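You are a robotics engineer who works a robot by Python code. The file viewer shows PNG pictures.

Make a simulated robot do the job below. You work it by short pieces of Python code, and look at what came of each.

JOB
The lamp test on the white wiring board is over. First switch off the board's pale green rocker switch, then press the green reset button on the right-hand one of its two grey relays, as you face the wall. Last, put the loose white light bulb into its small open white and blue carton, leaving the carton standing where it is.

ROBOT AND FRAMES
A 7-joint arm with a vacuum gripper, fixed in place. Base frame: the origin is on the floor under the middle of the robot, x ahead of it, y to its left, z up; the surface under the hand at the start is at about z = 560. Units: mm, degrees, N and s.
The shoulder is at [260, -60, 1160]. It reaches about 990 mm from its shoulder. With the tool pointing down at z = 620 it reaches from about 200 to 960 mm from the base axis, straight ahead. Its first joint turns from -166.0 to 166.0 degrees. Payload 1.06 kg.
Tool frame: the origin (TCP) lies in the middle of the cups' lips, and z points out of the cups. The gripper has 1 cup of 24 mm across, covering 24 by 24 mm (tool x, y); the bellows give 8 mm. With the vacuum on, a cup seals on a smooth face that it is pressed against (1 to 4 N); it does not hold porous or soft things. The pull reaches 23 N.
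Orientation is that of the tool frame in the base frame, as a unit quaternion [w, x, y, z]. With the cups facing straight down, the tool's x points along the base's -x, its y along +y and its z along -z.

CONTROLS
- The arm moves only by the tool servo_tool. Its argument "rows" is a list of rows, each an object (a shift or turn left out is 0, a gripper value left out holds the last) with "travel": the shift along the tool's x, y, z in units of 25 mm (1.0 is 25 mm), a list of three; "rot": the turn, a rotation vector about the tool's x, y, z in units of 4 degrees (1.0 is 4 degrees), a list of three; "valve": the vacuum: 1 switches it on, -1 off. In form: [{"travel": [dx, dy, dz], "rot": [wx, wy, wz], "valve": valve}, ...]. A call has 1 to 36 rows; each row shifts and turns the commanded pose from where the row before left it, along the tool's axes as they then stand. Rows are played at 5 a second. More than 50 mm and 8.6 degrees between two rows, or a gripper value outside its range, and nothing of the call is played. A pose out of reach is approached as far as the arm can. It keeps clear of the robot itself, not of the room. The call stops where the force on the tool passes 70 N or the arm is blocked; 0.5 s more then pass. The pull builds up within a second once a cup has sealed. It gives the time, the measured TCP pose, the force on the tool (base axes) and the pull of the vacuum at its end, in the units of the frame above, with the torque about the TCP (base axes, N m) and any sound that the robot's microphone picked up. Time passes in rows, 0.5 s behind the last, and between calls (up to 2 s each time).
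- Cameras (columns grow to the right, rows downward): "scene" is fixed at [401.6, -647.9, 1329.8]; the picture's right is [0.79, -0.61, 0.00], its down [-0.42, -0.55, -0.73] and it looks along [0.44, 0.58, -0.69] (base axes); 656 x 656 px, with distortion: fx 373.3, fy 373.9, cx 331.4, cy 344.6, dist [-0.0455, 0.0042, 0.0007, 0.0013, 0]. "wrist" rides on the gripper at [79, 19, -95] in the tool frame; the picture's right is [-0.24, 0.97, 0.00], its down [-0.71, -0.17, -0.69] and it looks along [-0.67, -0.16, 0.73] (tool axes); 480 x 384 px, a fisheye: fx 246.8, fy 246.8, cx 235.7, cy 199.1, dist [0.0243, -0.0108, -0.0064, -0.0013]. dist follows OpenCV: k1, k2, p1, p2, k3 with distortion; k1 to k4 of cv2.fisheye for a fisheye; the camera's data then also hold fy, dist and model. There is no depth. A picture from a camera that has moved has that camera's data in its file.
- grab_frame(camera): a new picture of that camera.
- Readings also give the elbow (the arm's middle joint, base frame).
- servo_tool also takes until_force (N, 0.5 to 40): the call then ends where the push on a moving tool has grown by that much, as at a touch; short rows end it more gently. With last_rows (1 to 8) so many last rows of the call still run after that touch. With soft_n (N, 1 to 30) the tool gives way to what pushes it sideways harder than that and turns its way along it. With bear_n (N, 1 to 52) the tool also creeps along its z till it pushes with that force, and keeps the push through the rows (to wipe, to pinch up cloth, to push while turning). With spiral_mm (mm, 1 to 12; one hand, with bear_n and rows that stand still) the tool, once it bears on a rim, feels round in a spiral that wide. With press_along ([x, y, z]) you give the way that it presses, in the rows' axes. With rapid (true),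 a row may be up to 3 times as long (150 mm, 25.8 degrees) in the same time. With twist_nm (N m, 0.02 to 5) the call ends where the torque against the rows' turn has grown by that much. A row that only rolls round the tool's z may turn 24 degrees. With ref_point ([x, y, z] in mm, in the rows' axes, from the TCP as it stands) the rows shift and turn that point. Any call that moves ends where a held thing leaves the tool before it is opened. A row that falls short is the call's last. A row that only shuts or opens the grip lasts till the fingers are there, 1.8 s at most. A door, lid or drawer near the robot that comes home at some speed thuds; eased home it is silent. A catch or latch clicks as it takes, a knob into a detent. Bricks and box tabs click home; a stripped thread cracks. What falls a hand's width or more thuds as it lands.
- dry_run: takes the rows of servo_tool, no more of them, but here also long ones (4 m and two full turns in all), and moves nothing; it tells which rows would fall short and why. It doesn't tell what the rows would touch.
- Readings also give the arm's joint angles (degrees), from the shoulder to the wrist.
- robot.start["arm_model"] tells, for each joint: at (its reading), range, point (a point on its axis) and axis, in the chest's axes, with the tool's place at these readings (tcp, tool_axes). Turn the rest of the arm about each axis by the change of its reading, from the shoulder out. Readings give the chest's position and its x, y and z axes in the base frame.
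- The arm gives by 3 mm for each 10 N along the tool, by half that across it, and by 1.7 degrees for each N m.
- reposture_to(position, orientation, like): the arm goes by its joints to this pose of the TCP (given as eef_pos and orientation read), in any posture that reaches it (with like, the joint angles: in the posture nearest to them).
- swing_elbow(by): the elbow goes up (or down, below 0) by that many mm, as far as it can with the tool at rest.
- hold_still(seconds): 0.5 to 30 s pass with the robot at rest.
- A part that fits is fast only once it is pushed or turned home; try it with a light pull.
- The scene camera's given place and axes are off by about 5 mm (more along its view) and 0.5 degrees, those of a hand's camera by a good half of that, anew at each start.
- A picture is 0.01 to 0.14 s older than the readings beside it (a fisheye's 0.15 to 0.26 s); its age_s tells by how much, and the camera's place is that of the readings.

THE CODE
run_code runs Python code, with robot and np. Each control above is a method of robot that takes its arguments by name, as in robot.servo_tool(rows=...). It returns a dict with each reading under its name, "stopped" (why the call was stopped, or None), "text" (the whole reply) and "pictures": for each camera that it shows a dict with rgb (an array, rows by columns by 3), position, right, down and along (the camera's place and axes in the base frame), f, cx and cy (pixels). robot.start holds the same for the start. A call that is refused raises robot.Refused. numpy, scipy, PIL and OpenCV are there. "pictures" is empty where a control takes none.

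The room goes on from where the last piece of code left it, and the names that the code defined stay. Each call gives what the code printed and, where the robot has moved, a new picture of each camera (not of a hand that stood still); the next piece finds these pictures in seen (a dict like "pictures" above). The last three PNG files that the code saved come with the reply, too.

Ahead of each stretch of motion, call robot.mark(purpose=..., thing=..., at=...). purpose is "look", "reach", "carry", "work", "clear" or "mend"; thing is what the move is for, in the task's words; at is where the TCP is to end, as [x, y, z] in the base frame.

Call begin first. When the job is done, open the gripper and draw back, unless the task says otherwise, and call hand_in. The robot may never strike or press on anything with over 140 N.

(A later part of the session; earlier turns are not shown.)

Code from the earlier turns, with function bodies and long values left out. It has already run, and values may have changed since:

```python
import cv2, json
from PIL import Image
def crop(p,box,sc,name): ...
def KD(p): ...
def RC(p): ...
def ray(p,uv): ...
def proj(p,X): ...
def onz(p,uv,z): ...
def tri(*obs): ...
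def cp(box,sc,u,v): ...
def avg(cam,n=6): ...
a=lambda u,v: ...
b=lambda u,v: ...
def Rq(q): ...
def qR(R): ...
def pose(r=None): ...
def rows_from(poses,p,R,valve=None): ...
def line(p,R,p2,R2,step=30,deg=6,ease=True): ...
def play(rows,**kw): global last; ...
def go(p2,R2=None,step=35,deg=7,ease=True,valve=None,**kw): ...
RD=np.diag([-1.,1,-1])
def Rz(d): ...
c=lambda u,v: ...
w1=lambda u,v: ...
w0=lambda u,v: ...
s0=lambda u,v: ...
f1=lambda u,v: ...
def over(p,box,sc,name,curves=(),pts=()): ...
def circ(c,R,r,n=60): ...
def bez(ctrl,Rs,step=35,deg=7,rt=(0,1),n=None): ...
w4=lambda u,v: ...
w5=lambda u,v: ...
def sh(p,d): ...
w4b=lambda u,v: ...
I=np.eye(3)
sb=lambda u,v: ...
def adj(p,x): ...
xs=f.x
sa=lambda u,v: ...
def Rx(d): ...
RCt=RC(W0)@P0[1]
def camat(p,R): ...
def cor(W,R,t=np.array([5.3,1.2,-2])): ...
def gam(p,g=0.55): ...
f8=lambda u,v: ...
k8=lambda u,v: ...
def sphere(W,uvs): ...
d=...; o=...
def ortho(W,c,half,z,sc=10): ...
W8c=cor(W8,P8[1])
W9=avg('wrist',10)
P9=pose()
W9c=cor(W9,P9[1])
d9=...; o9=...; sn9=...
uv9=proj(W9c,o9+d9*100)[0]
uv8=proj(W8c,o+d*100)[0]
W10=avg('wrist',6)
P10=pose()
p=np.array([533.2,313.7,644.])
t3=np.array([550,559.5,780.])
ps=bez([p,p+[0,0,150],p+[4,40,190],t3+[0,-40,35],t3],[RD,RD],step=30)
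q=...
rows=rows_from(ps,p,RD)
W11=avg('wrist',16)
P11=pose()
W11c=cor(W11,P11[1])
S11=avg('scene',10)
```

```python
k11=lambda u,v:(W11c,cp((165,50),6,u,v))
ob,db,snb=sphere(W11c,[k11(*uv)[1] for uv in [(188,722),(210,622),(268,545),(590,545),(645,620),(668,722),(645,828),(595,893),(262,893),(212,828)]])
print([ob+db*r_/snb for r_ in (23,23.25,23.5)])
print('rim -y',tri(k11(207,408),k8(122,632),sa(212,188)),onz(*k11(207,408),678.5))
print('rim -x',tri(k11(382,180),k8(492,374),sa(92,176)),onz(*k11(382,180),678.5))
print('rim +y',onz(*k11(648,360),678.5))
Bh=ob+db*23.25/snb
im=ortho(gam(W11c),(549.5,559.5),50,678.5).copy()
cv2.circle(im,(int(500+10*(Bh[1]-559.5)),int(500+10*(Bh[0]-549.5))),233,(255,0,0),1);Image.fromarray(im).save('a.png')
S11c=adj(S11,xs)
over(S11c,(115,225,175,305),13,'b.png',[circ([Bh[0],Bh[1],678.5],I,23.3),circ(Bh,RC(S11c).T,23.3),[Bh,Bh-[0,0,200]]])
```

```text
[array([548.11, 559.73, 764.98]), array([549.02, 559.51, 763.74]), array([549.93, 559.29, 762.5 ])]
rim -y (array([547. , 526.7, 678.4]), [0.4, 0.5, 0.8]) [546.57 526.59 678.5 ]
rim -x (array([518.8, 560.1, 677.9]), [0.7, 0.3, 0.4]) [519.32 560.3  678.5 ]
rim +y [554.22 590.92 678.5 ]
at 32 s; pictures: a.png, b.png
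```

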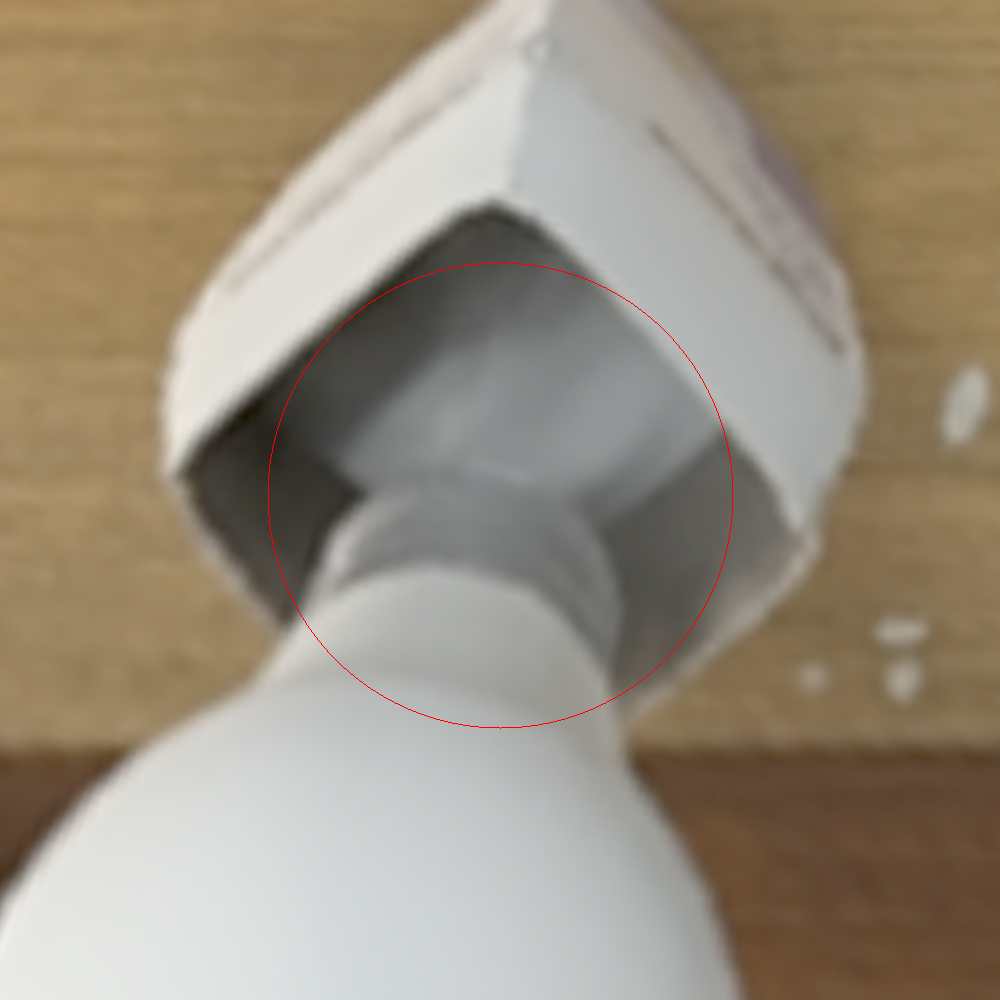

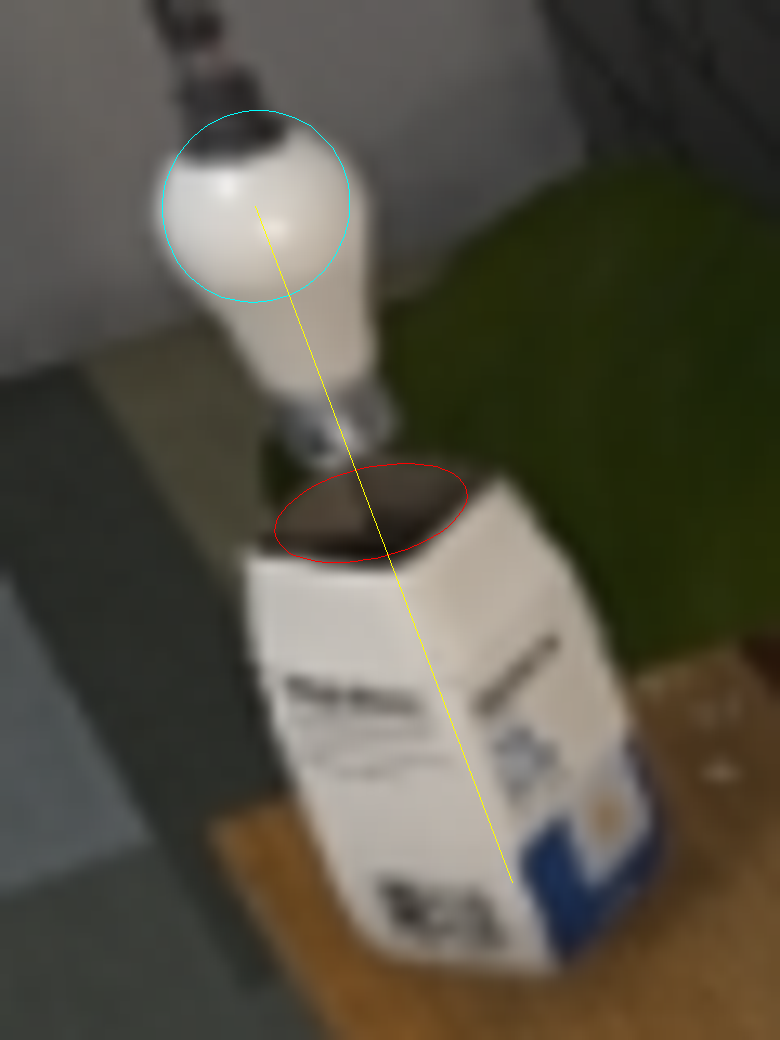

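```python
robot.mark(purpose='carry',thing='loose white light bulb',at=[550.4,559,710])
n=15
q=[(0.7*min(1,i/5),-0.5*min(1,i/5),-73*i/n) for i in range(1,n+1)]
play(rows_from([(np.array(a_,float),RD) for a_ in q],np.zeros(3),RD),until_force=2.0)
def look():
    global Wn,Wnc,Sn,Bh
    Wn=avg('wrist',12);Wnc=cor(Wn,pose()[1]);Sn=adj(avg('scene',8),xs)
    crop(gam(Wn,0.8),(165,60,315,240),6,'a.png');print(Wn['position'])
    Bh=Wnc['position']+RC(Wnc).T@(RC(W11c)@db)*23.35/snb;print('globe if unshifted',Bh)
    im=ortho(gam(Wnc,0.8),(549.5,559.5),50,678.5).copy()
    cv2.circle(im,(int(500+10*(Bh[1]-559.5)),int(500+10*(Bh[0]-549.5))),233,(255,0,0),1);Image.fromarray(im).save('b.png')
    over(Sn,(115,225,175,305),12,'c.png',[[[547,526.7,678.4],[518.6,560,678],[554.2,591,678.5],[581.6,557.7,679],[547,526.7,678.4]],[[508.3,560.5,558],[547.9,520.8,558],[586,553,558]]])
look()
```

```text
time_s: 35.0
eef_pos: [548.9, 558.7, 709.2]
orientation: [0.004, 0.001, 1.0, 0.0]
wrist_force: [-0.3, -1.0, -0.3]
moment: [-0.05, -0.01, 0.01]
pull: 22.4
joint angles: [-72.8, 84.4, -4.3, 55.4, 6.0, 40.2, 68.0]
elbow: [387.0, 337.2, 1161.3]
joints allow a turn about the tool's z of: [120.0, -280.0]
chest position: [260.8, -0.3, 1160.1]
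chest axes: [[1.0, 0.0, -0.0008], [0.0, 1.0, -0.0007], [0.0008, 0.0007, 1.0]]
[469.9 576.9 804. ]
globe if unshifted [549.27 557.63 689.75]
at 35 s; pictures: scene, wrist, a.png, b.png, c.png
```

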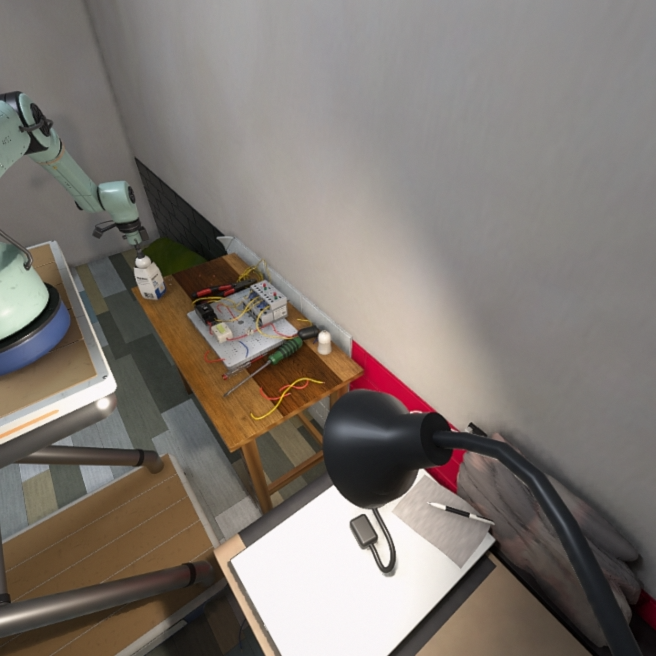

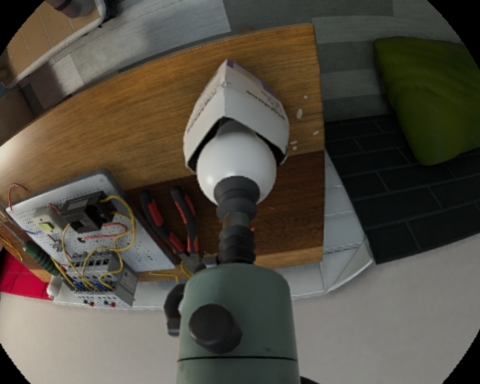

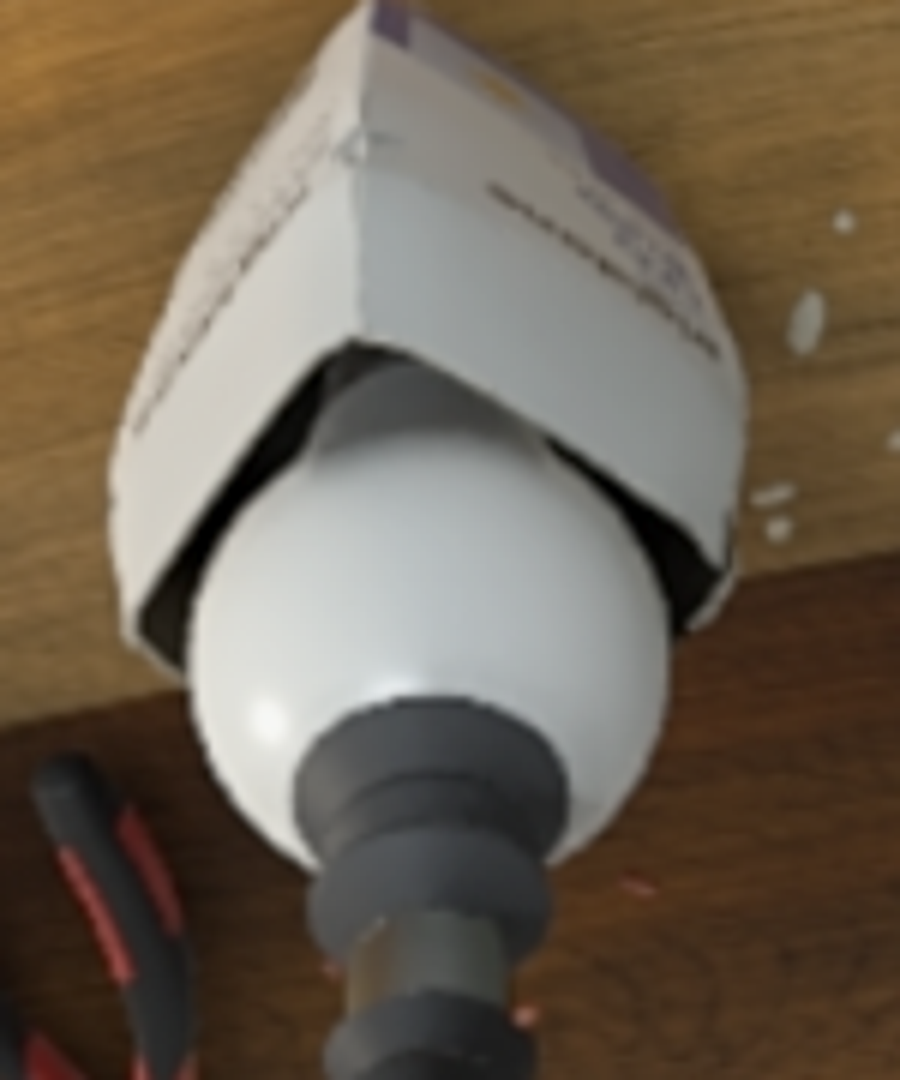

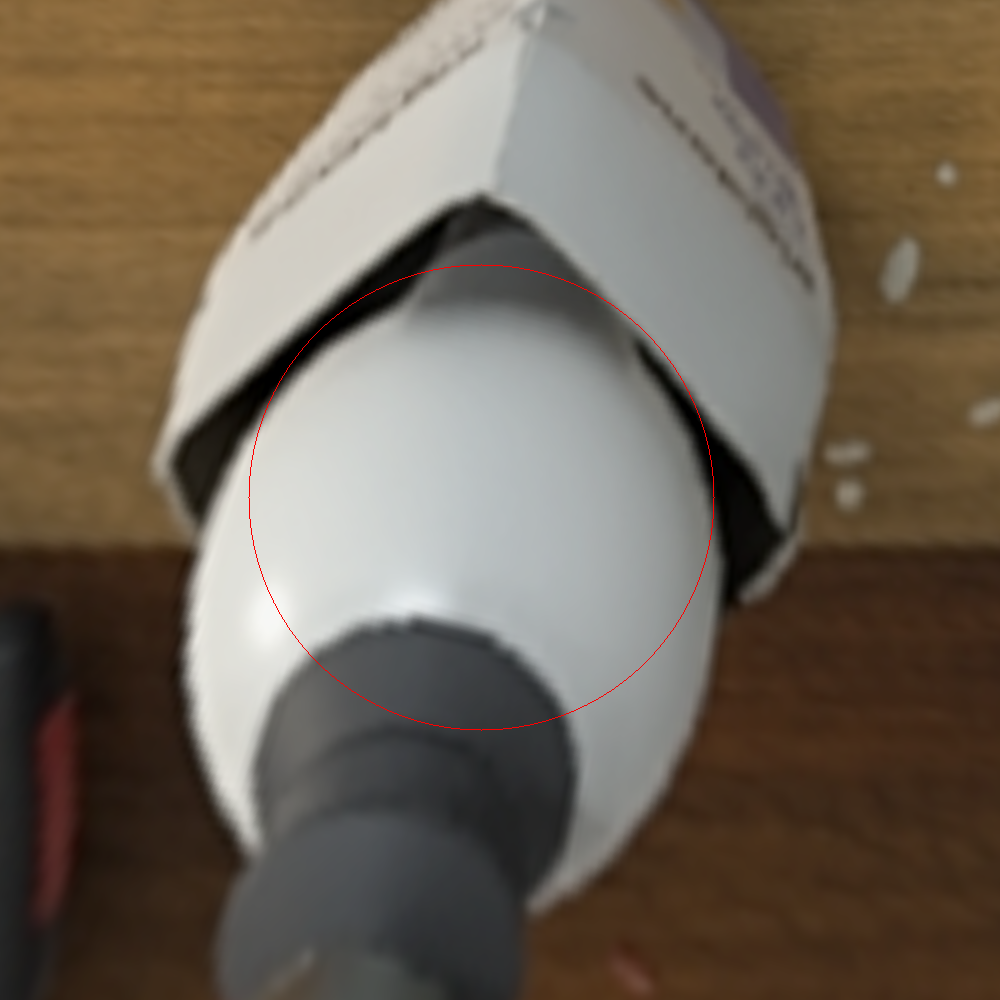

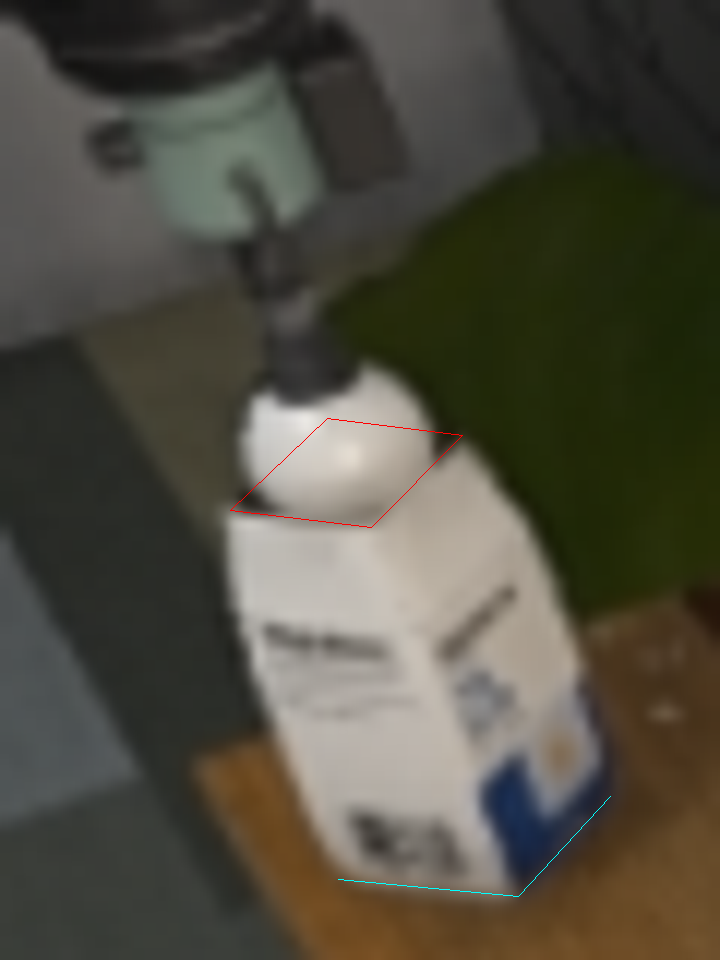

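```python
robot.mark(purpose='carry',thing='loose white light bulb',at=[550,558.7,648])
zs=list(np.arange(2,21,2.))+list(np.arange(23,66,3.))
q=[(0.7*min(1,(i+1)/2),0,-z) for i,z in enumerate(zs)]
play(rows_from([(np.array(a_,float),RD) for a_ in q],np.zeros(3),RD),until_force=3.0)
look()
```

```text
time_s: 40.5
eef_pos: [551.2, 560.3, 647.2]
orientation: [0.004, 0.001, 1.0, 0.001]
wrist_force: [-0.3, 0.2, 0.4]
moment: [0.01, -0.02, 0.02]
pull: 22.9
joint angles: [-72.0, 93.5, -3.1, 45.3, 4.0, 41.2, 69.3]
elbow: [388.8, 328.6, 1096.8]
joints allow a turn about the tool's z of: [110.0, -270.0]
chest position: [260.8, -0.3, 1160.1]
chest axes: [[1.0, 0.0, -0.0008], [0.0, 1.0, -0.0007], [0.0008, 0.0007, 1.0]]
stopped in row 25: the force on the tool changed by as much as was asked; the commanded pose now lies on the row's line, as far along as the tool got
[471.6 578.9 742.8]
globe if unshifted [551.26 559.67 628.74]
at 40 s; pictures: scene, wrist, a.png, b.png, c.png
```

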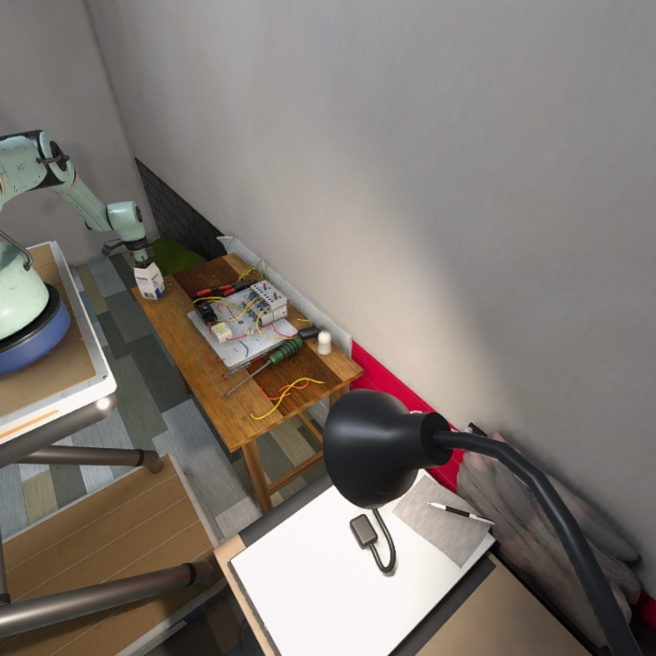

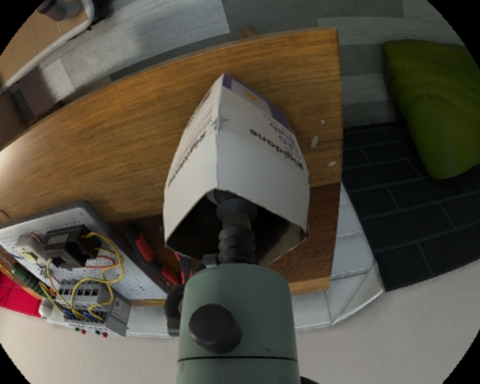

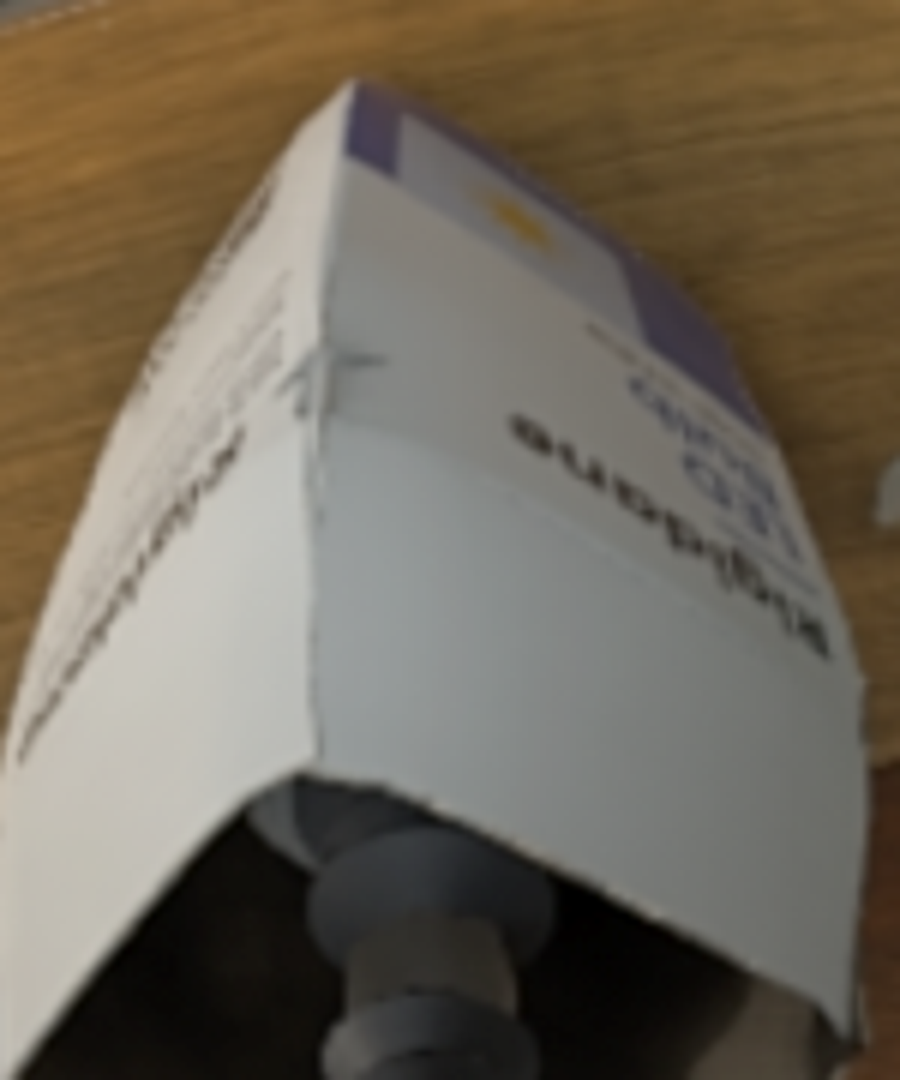

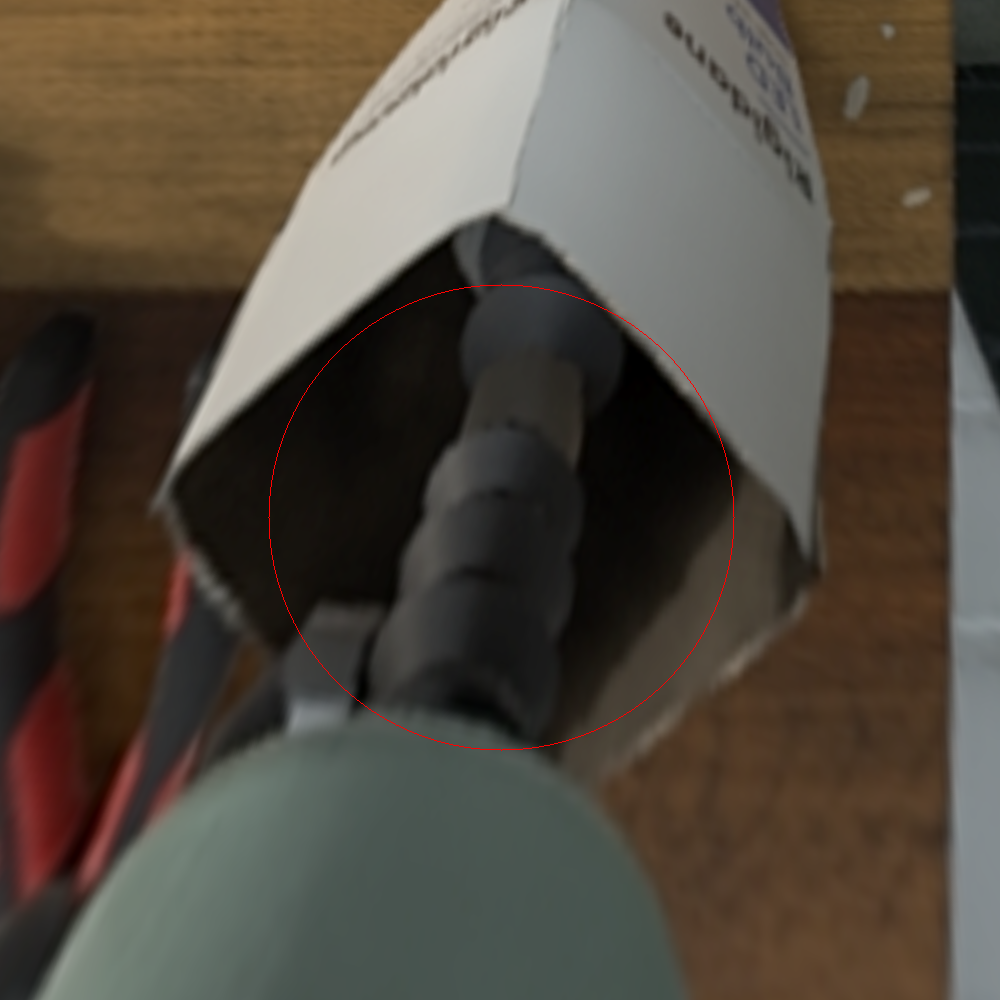

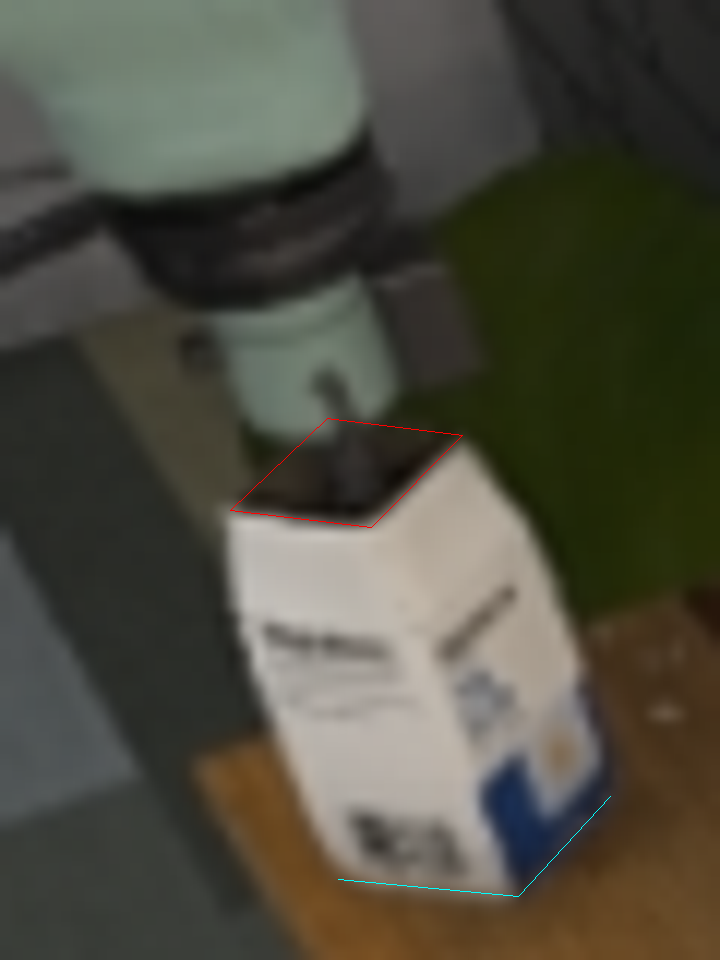

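```python
t4=np.array([595,525,810.])
robot.mark(purpose='clear',thing='loose white light bulb',at=t4.tolist())
r=play([{'valve':-1}]*2)
assert r['pull']<1.0
p=np.array([551,560,647.5])
ps=bez([p,p+[0,0,100],p+[0,0,130],p+[0,0,150],t4],[RD,RD],step=24)
for q,_ in ps: print(q)
play(rows_from(ps,p,RD))
look()
crop(gam(Wn,0.7),(160,0,380,170),5,'a.png')
crop(Sn,(120,230,380,460),4,'b.png')
```

```text
time_s: 41.2
eef_pos: [551.0, 561.3, 647.9]
orientation: [0.004, 0.001, 1.0, 0.0]
wrist_force: [-0.5, -0.5, 1.3]
mean force: [0.08, -0.1, 0.59]
moment: [0.03, -0.01, 0.01]
pull: 0.0
joint angles: [-71.9, 93.6, -3.0, 45.0, 3.9, 41.4, 69.3]
elbow: [390.7, 327.5, 1094.9]
joints allow a turn about the tool's z of: [110.0, -270.0]
chest position: [261.0, 0.1, 1160.0]
chest axes: [[1.0, 0.0, -0.0009], [0.0, 1.0, -0.0011], [0.0009, 0.0011, 1.0]]
[551.   560.   650.75]
[551.   560.   659.81]
[551.   560.   673.62]
[551.01 559.99 691.12]
[551.06 559.95 711.26]
[551.3  559.76 732.98]
[552.2  559.05 755.2 ]
[555.38 556.51 776.48]
[563.88 549.75 793.17]
[575.5  540.51 802.31]
[585.67 532.42 806.95]
[592.52 526.97 809.27]
[595. 525. 810.]
time_s: 44.1
eef_pos: [594.1, 524.3, 810.7]
orientation: [0.004, 0.001, 1.0, 0.0]
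wrist_force: [0.3, 0.1, 0.7]
moment: [-0.03, 0.0, -0.03]
pull: 0.0
joint angles: [-69.0, 70.7, -5.2, 68.5, 7.0, 41.0, 62.1]
elbow: [410.3, 317.6, 1261.4]
joints allow a turn about the tool's z of: [130.0, -280.0]
chest position: [261.1, 0.1, 1160.0]
chest axes: [[1.0, 0.0001, -0.001], [-0.0001, 1.0, -0.001], [0.001, 0.001, 1.0]]
[515.4 542.6 904.3]
globe if unshifted [594.71 523.57 789.97]
at 44 s; pictures: scene, wrist, c.png, a.png, b.png
```

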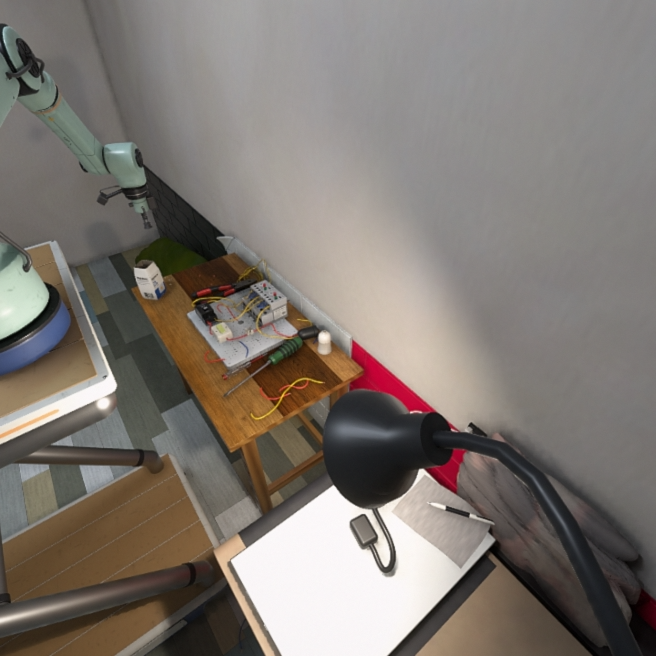

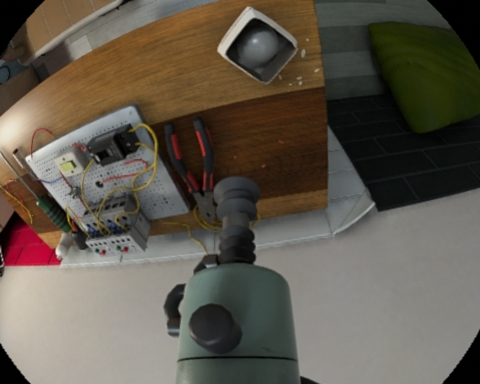

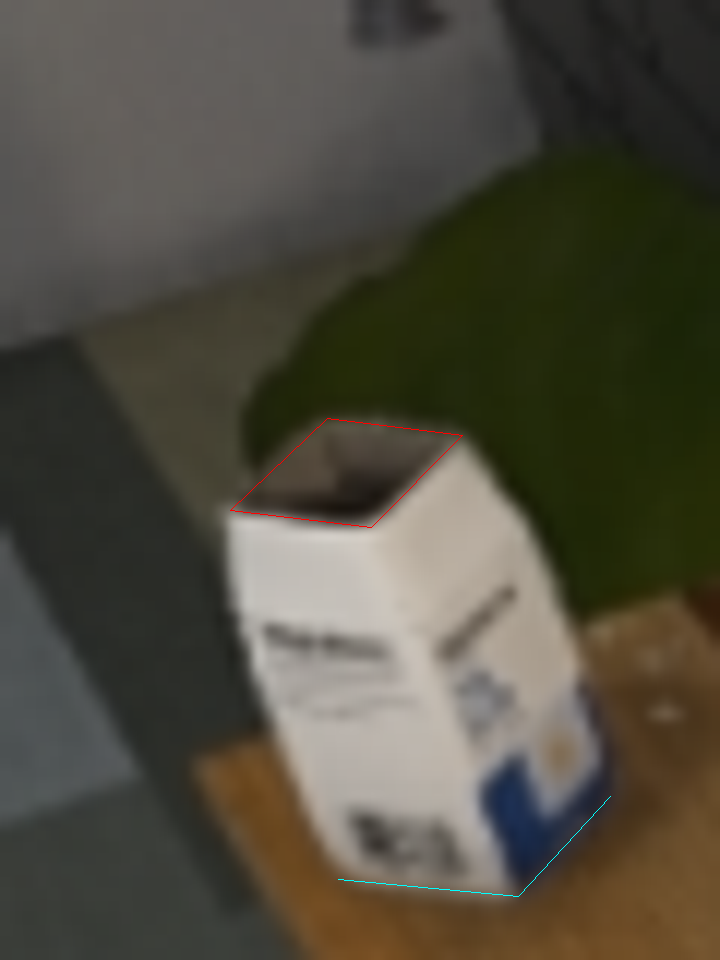

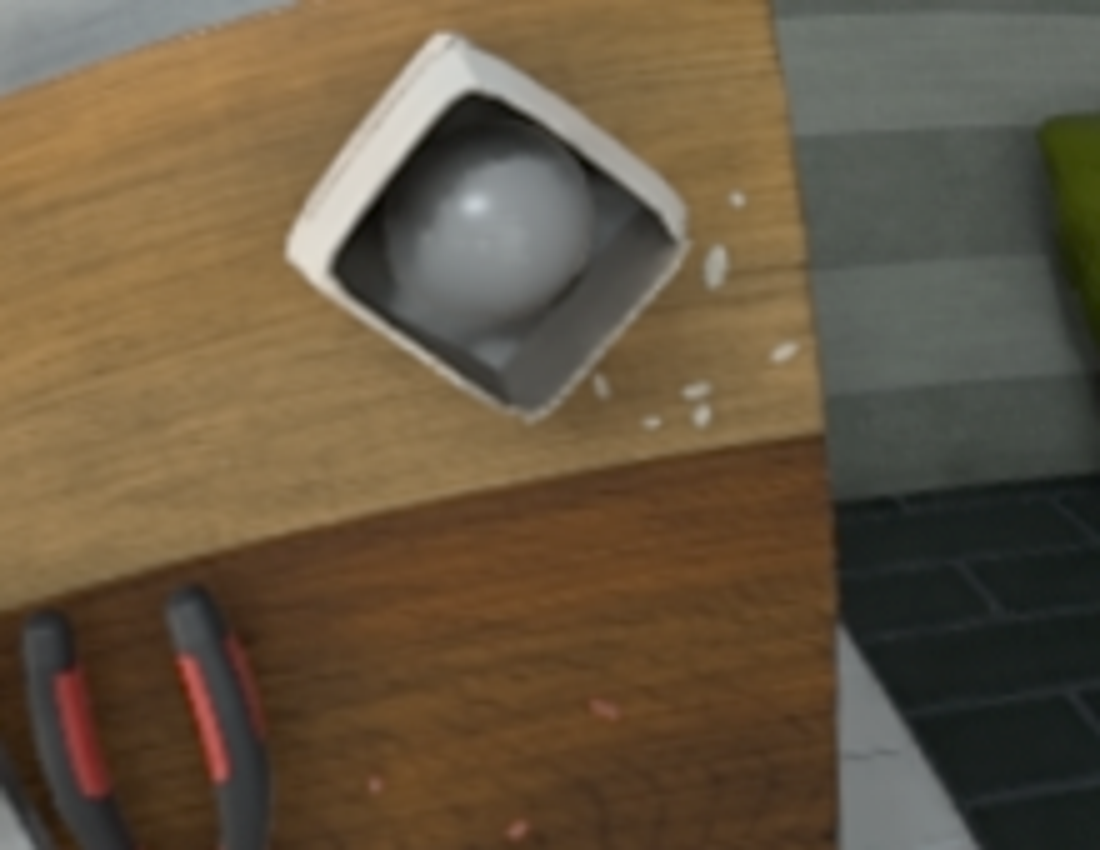

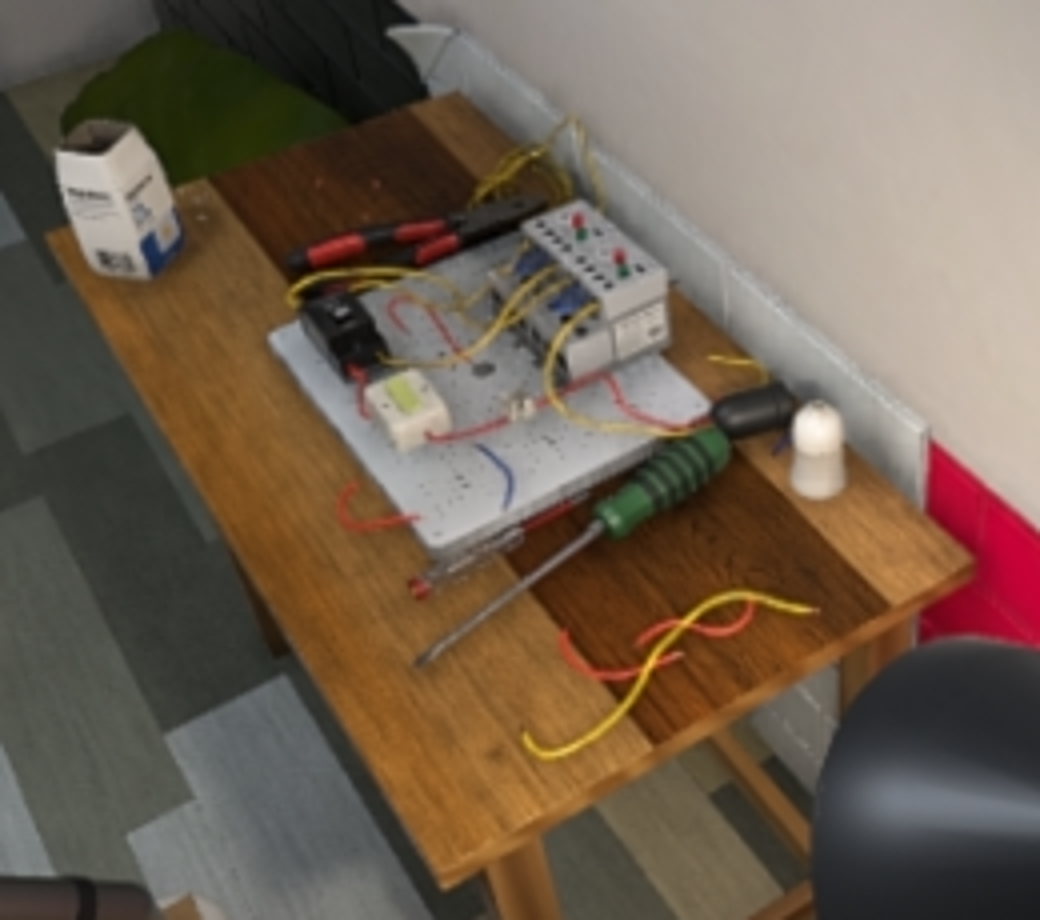

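Request:
hand_in()

```text
Handed in.
```

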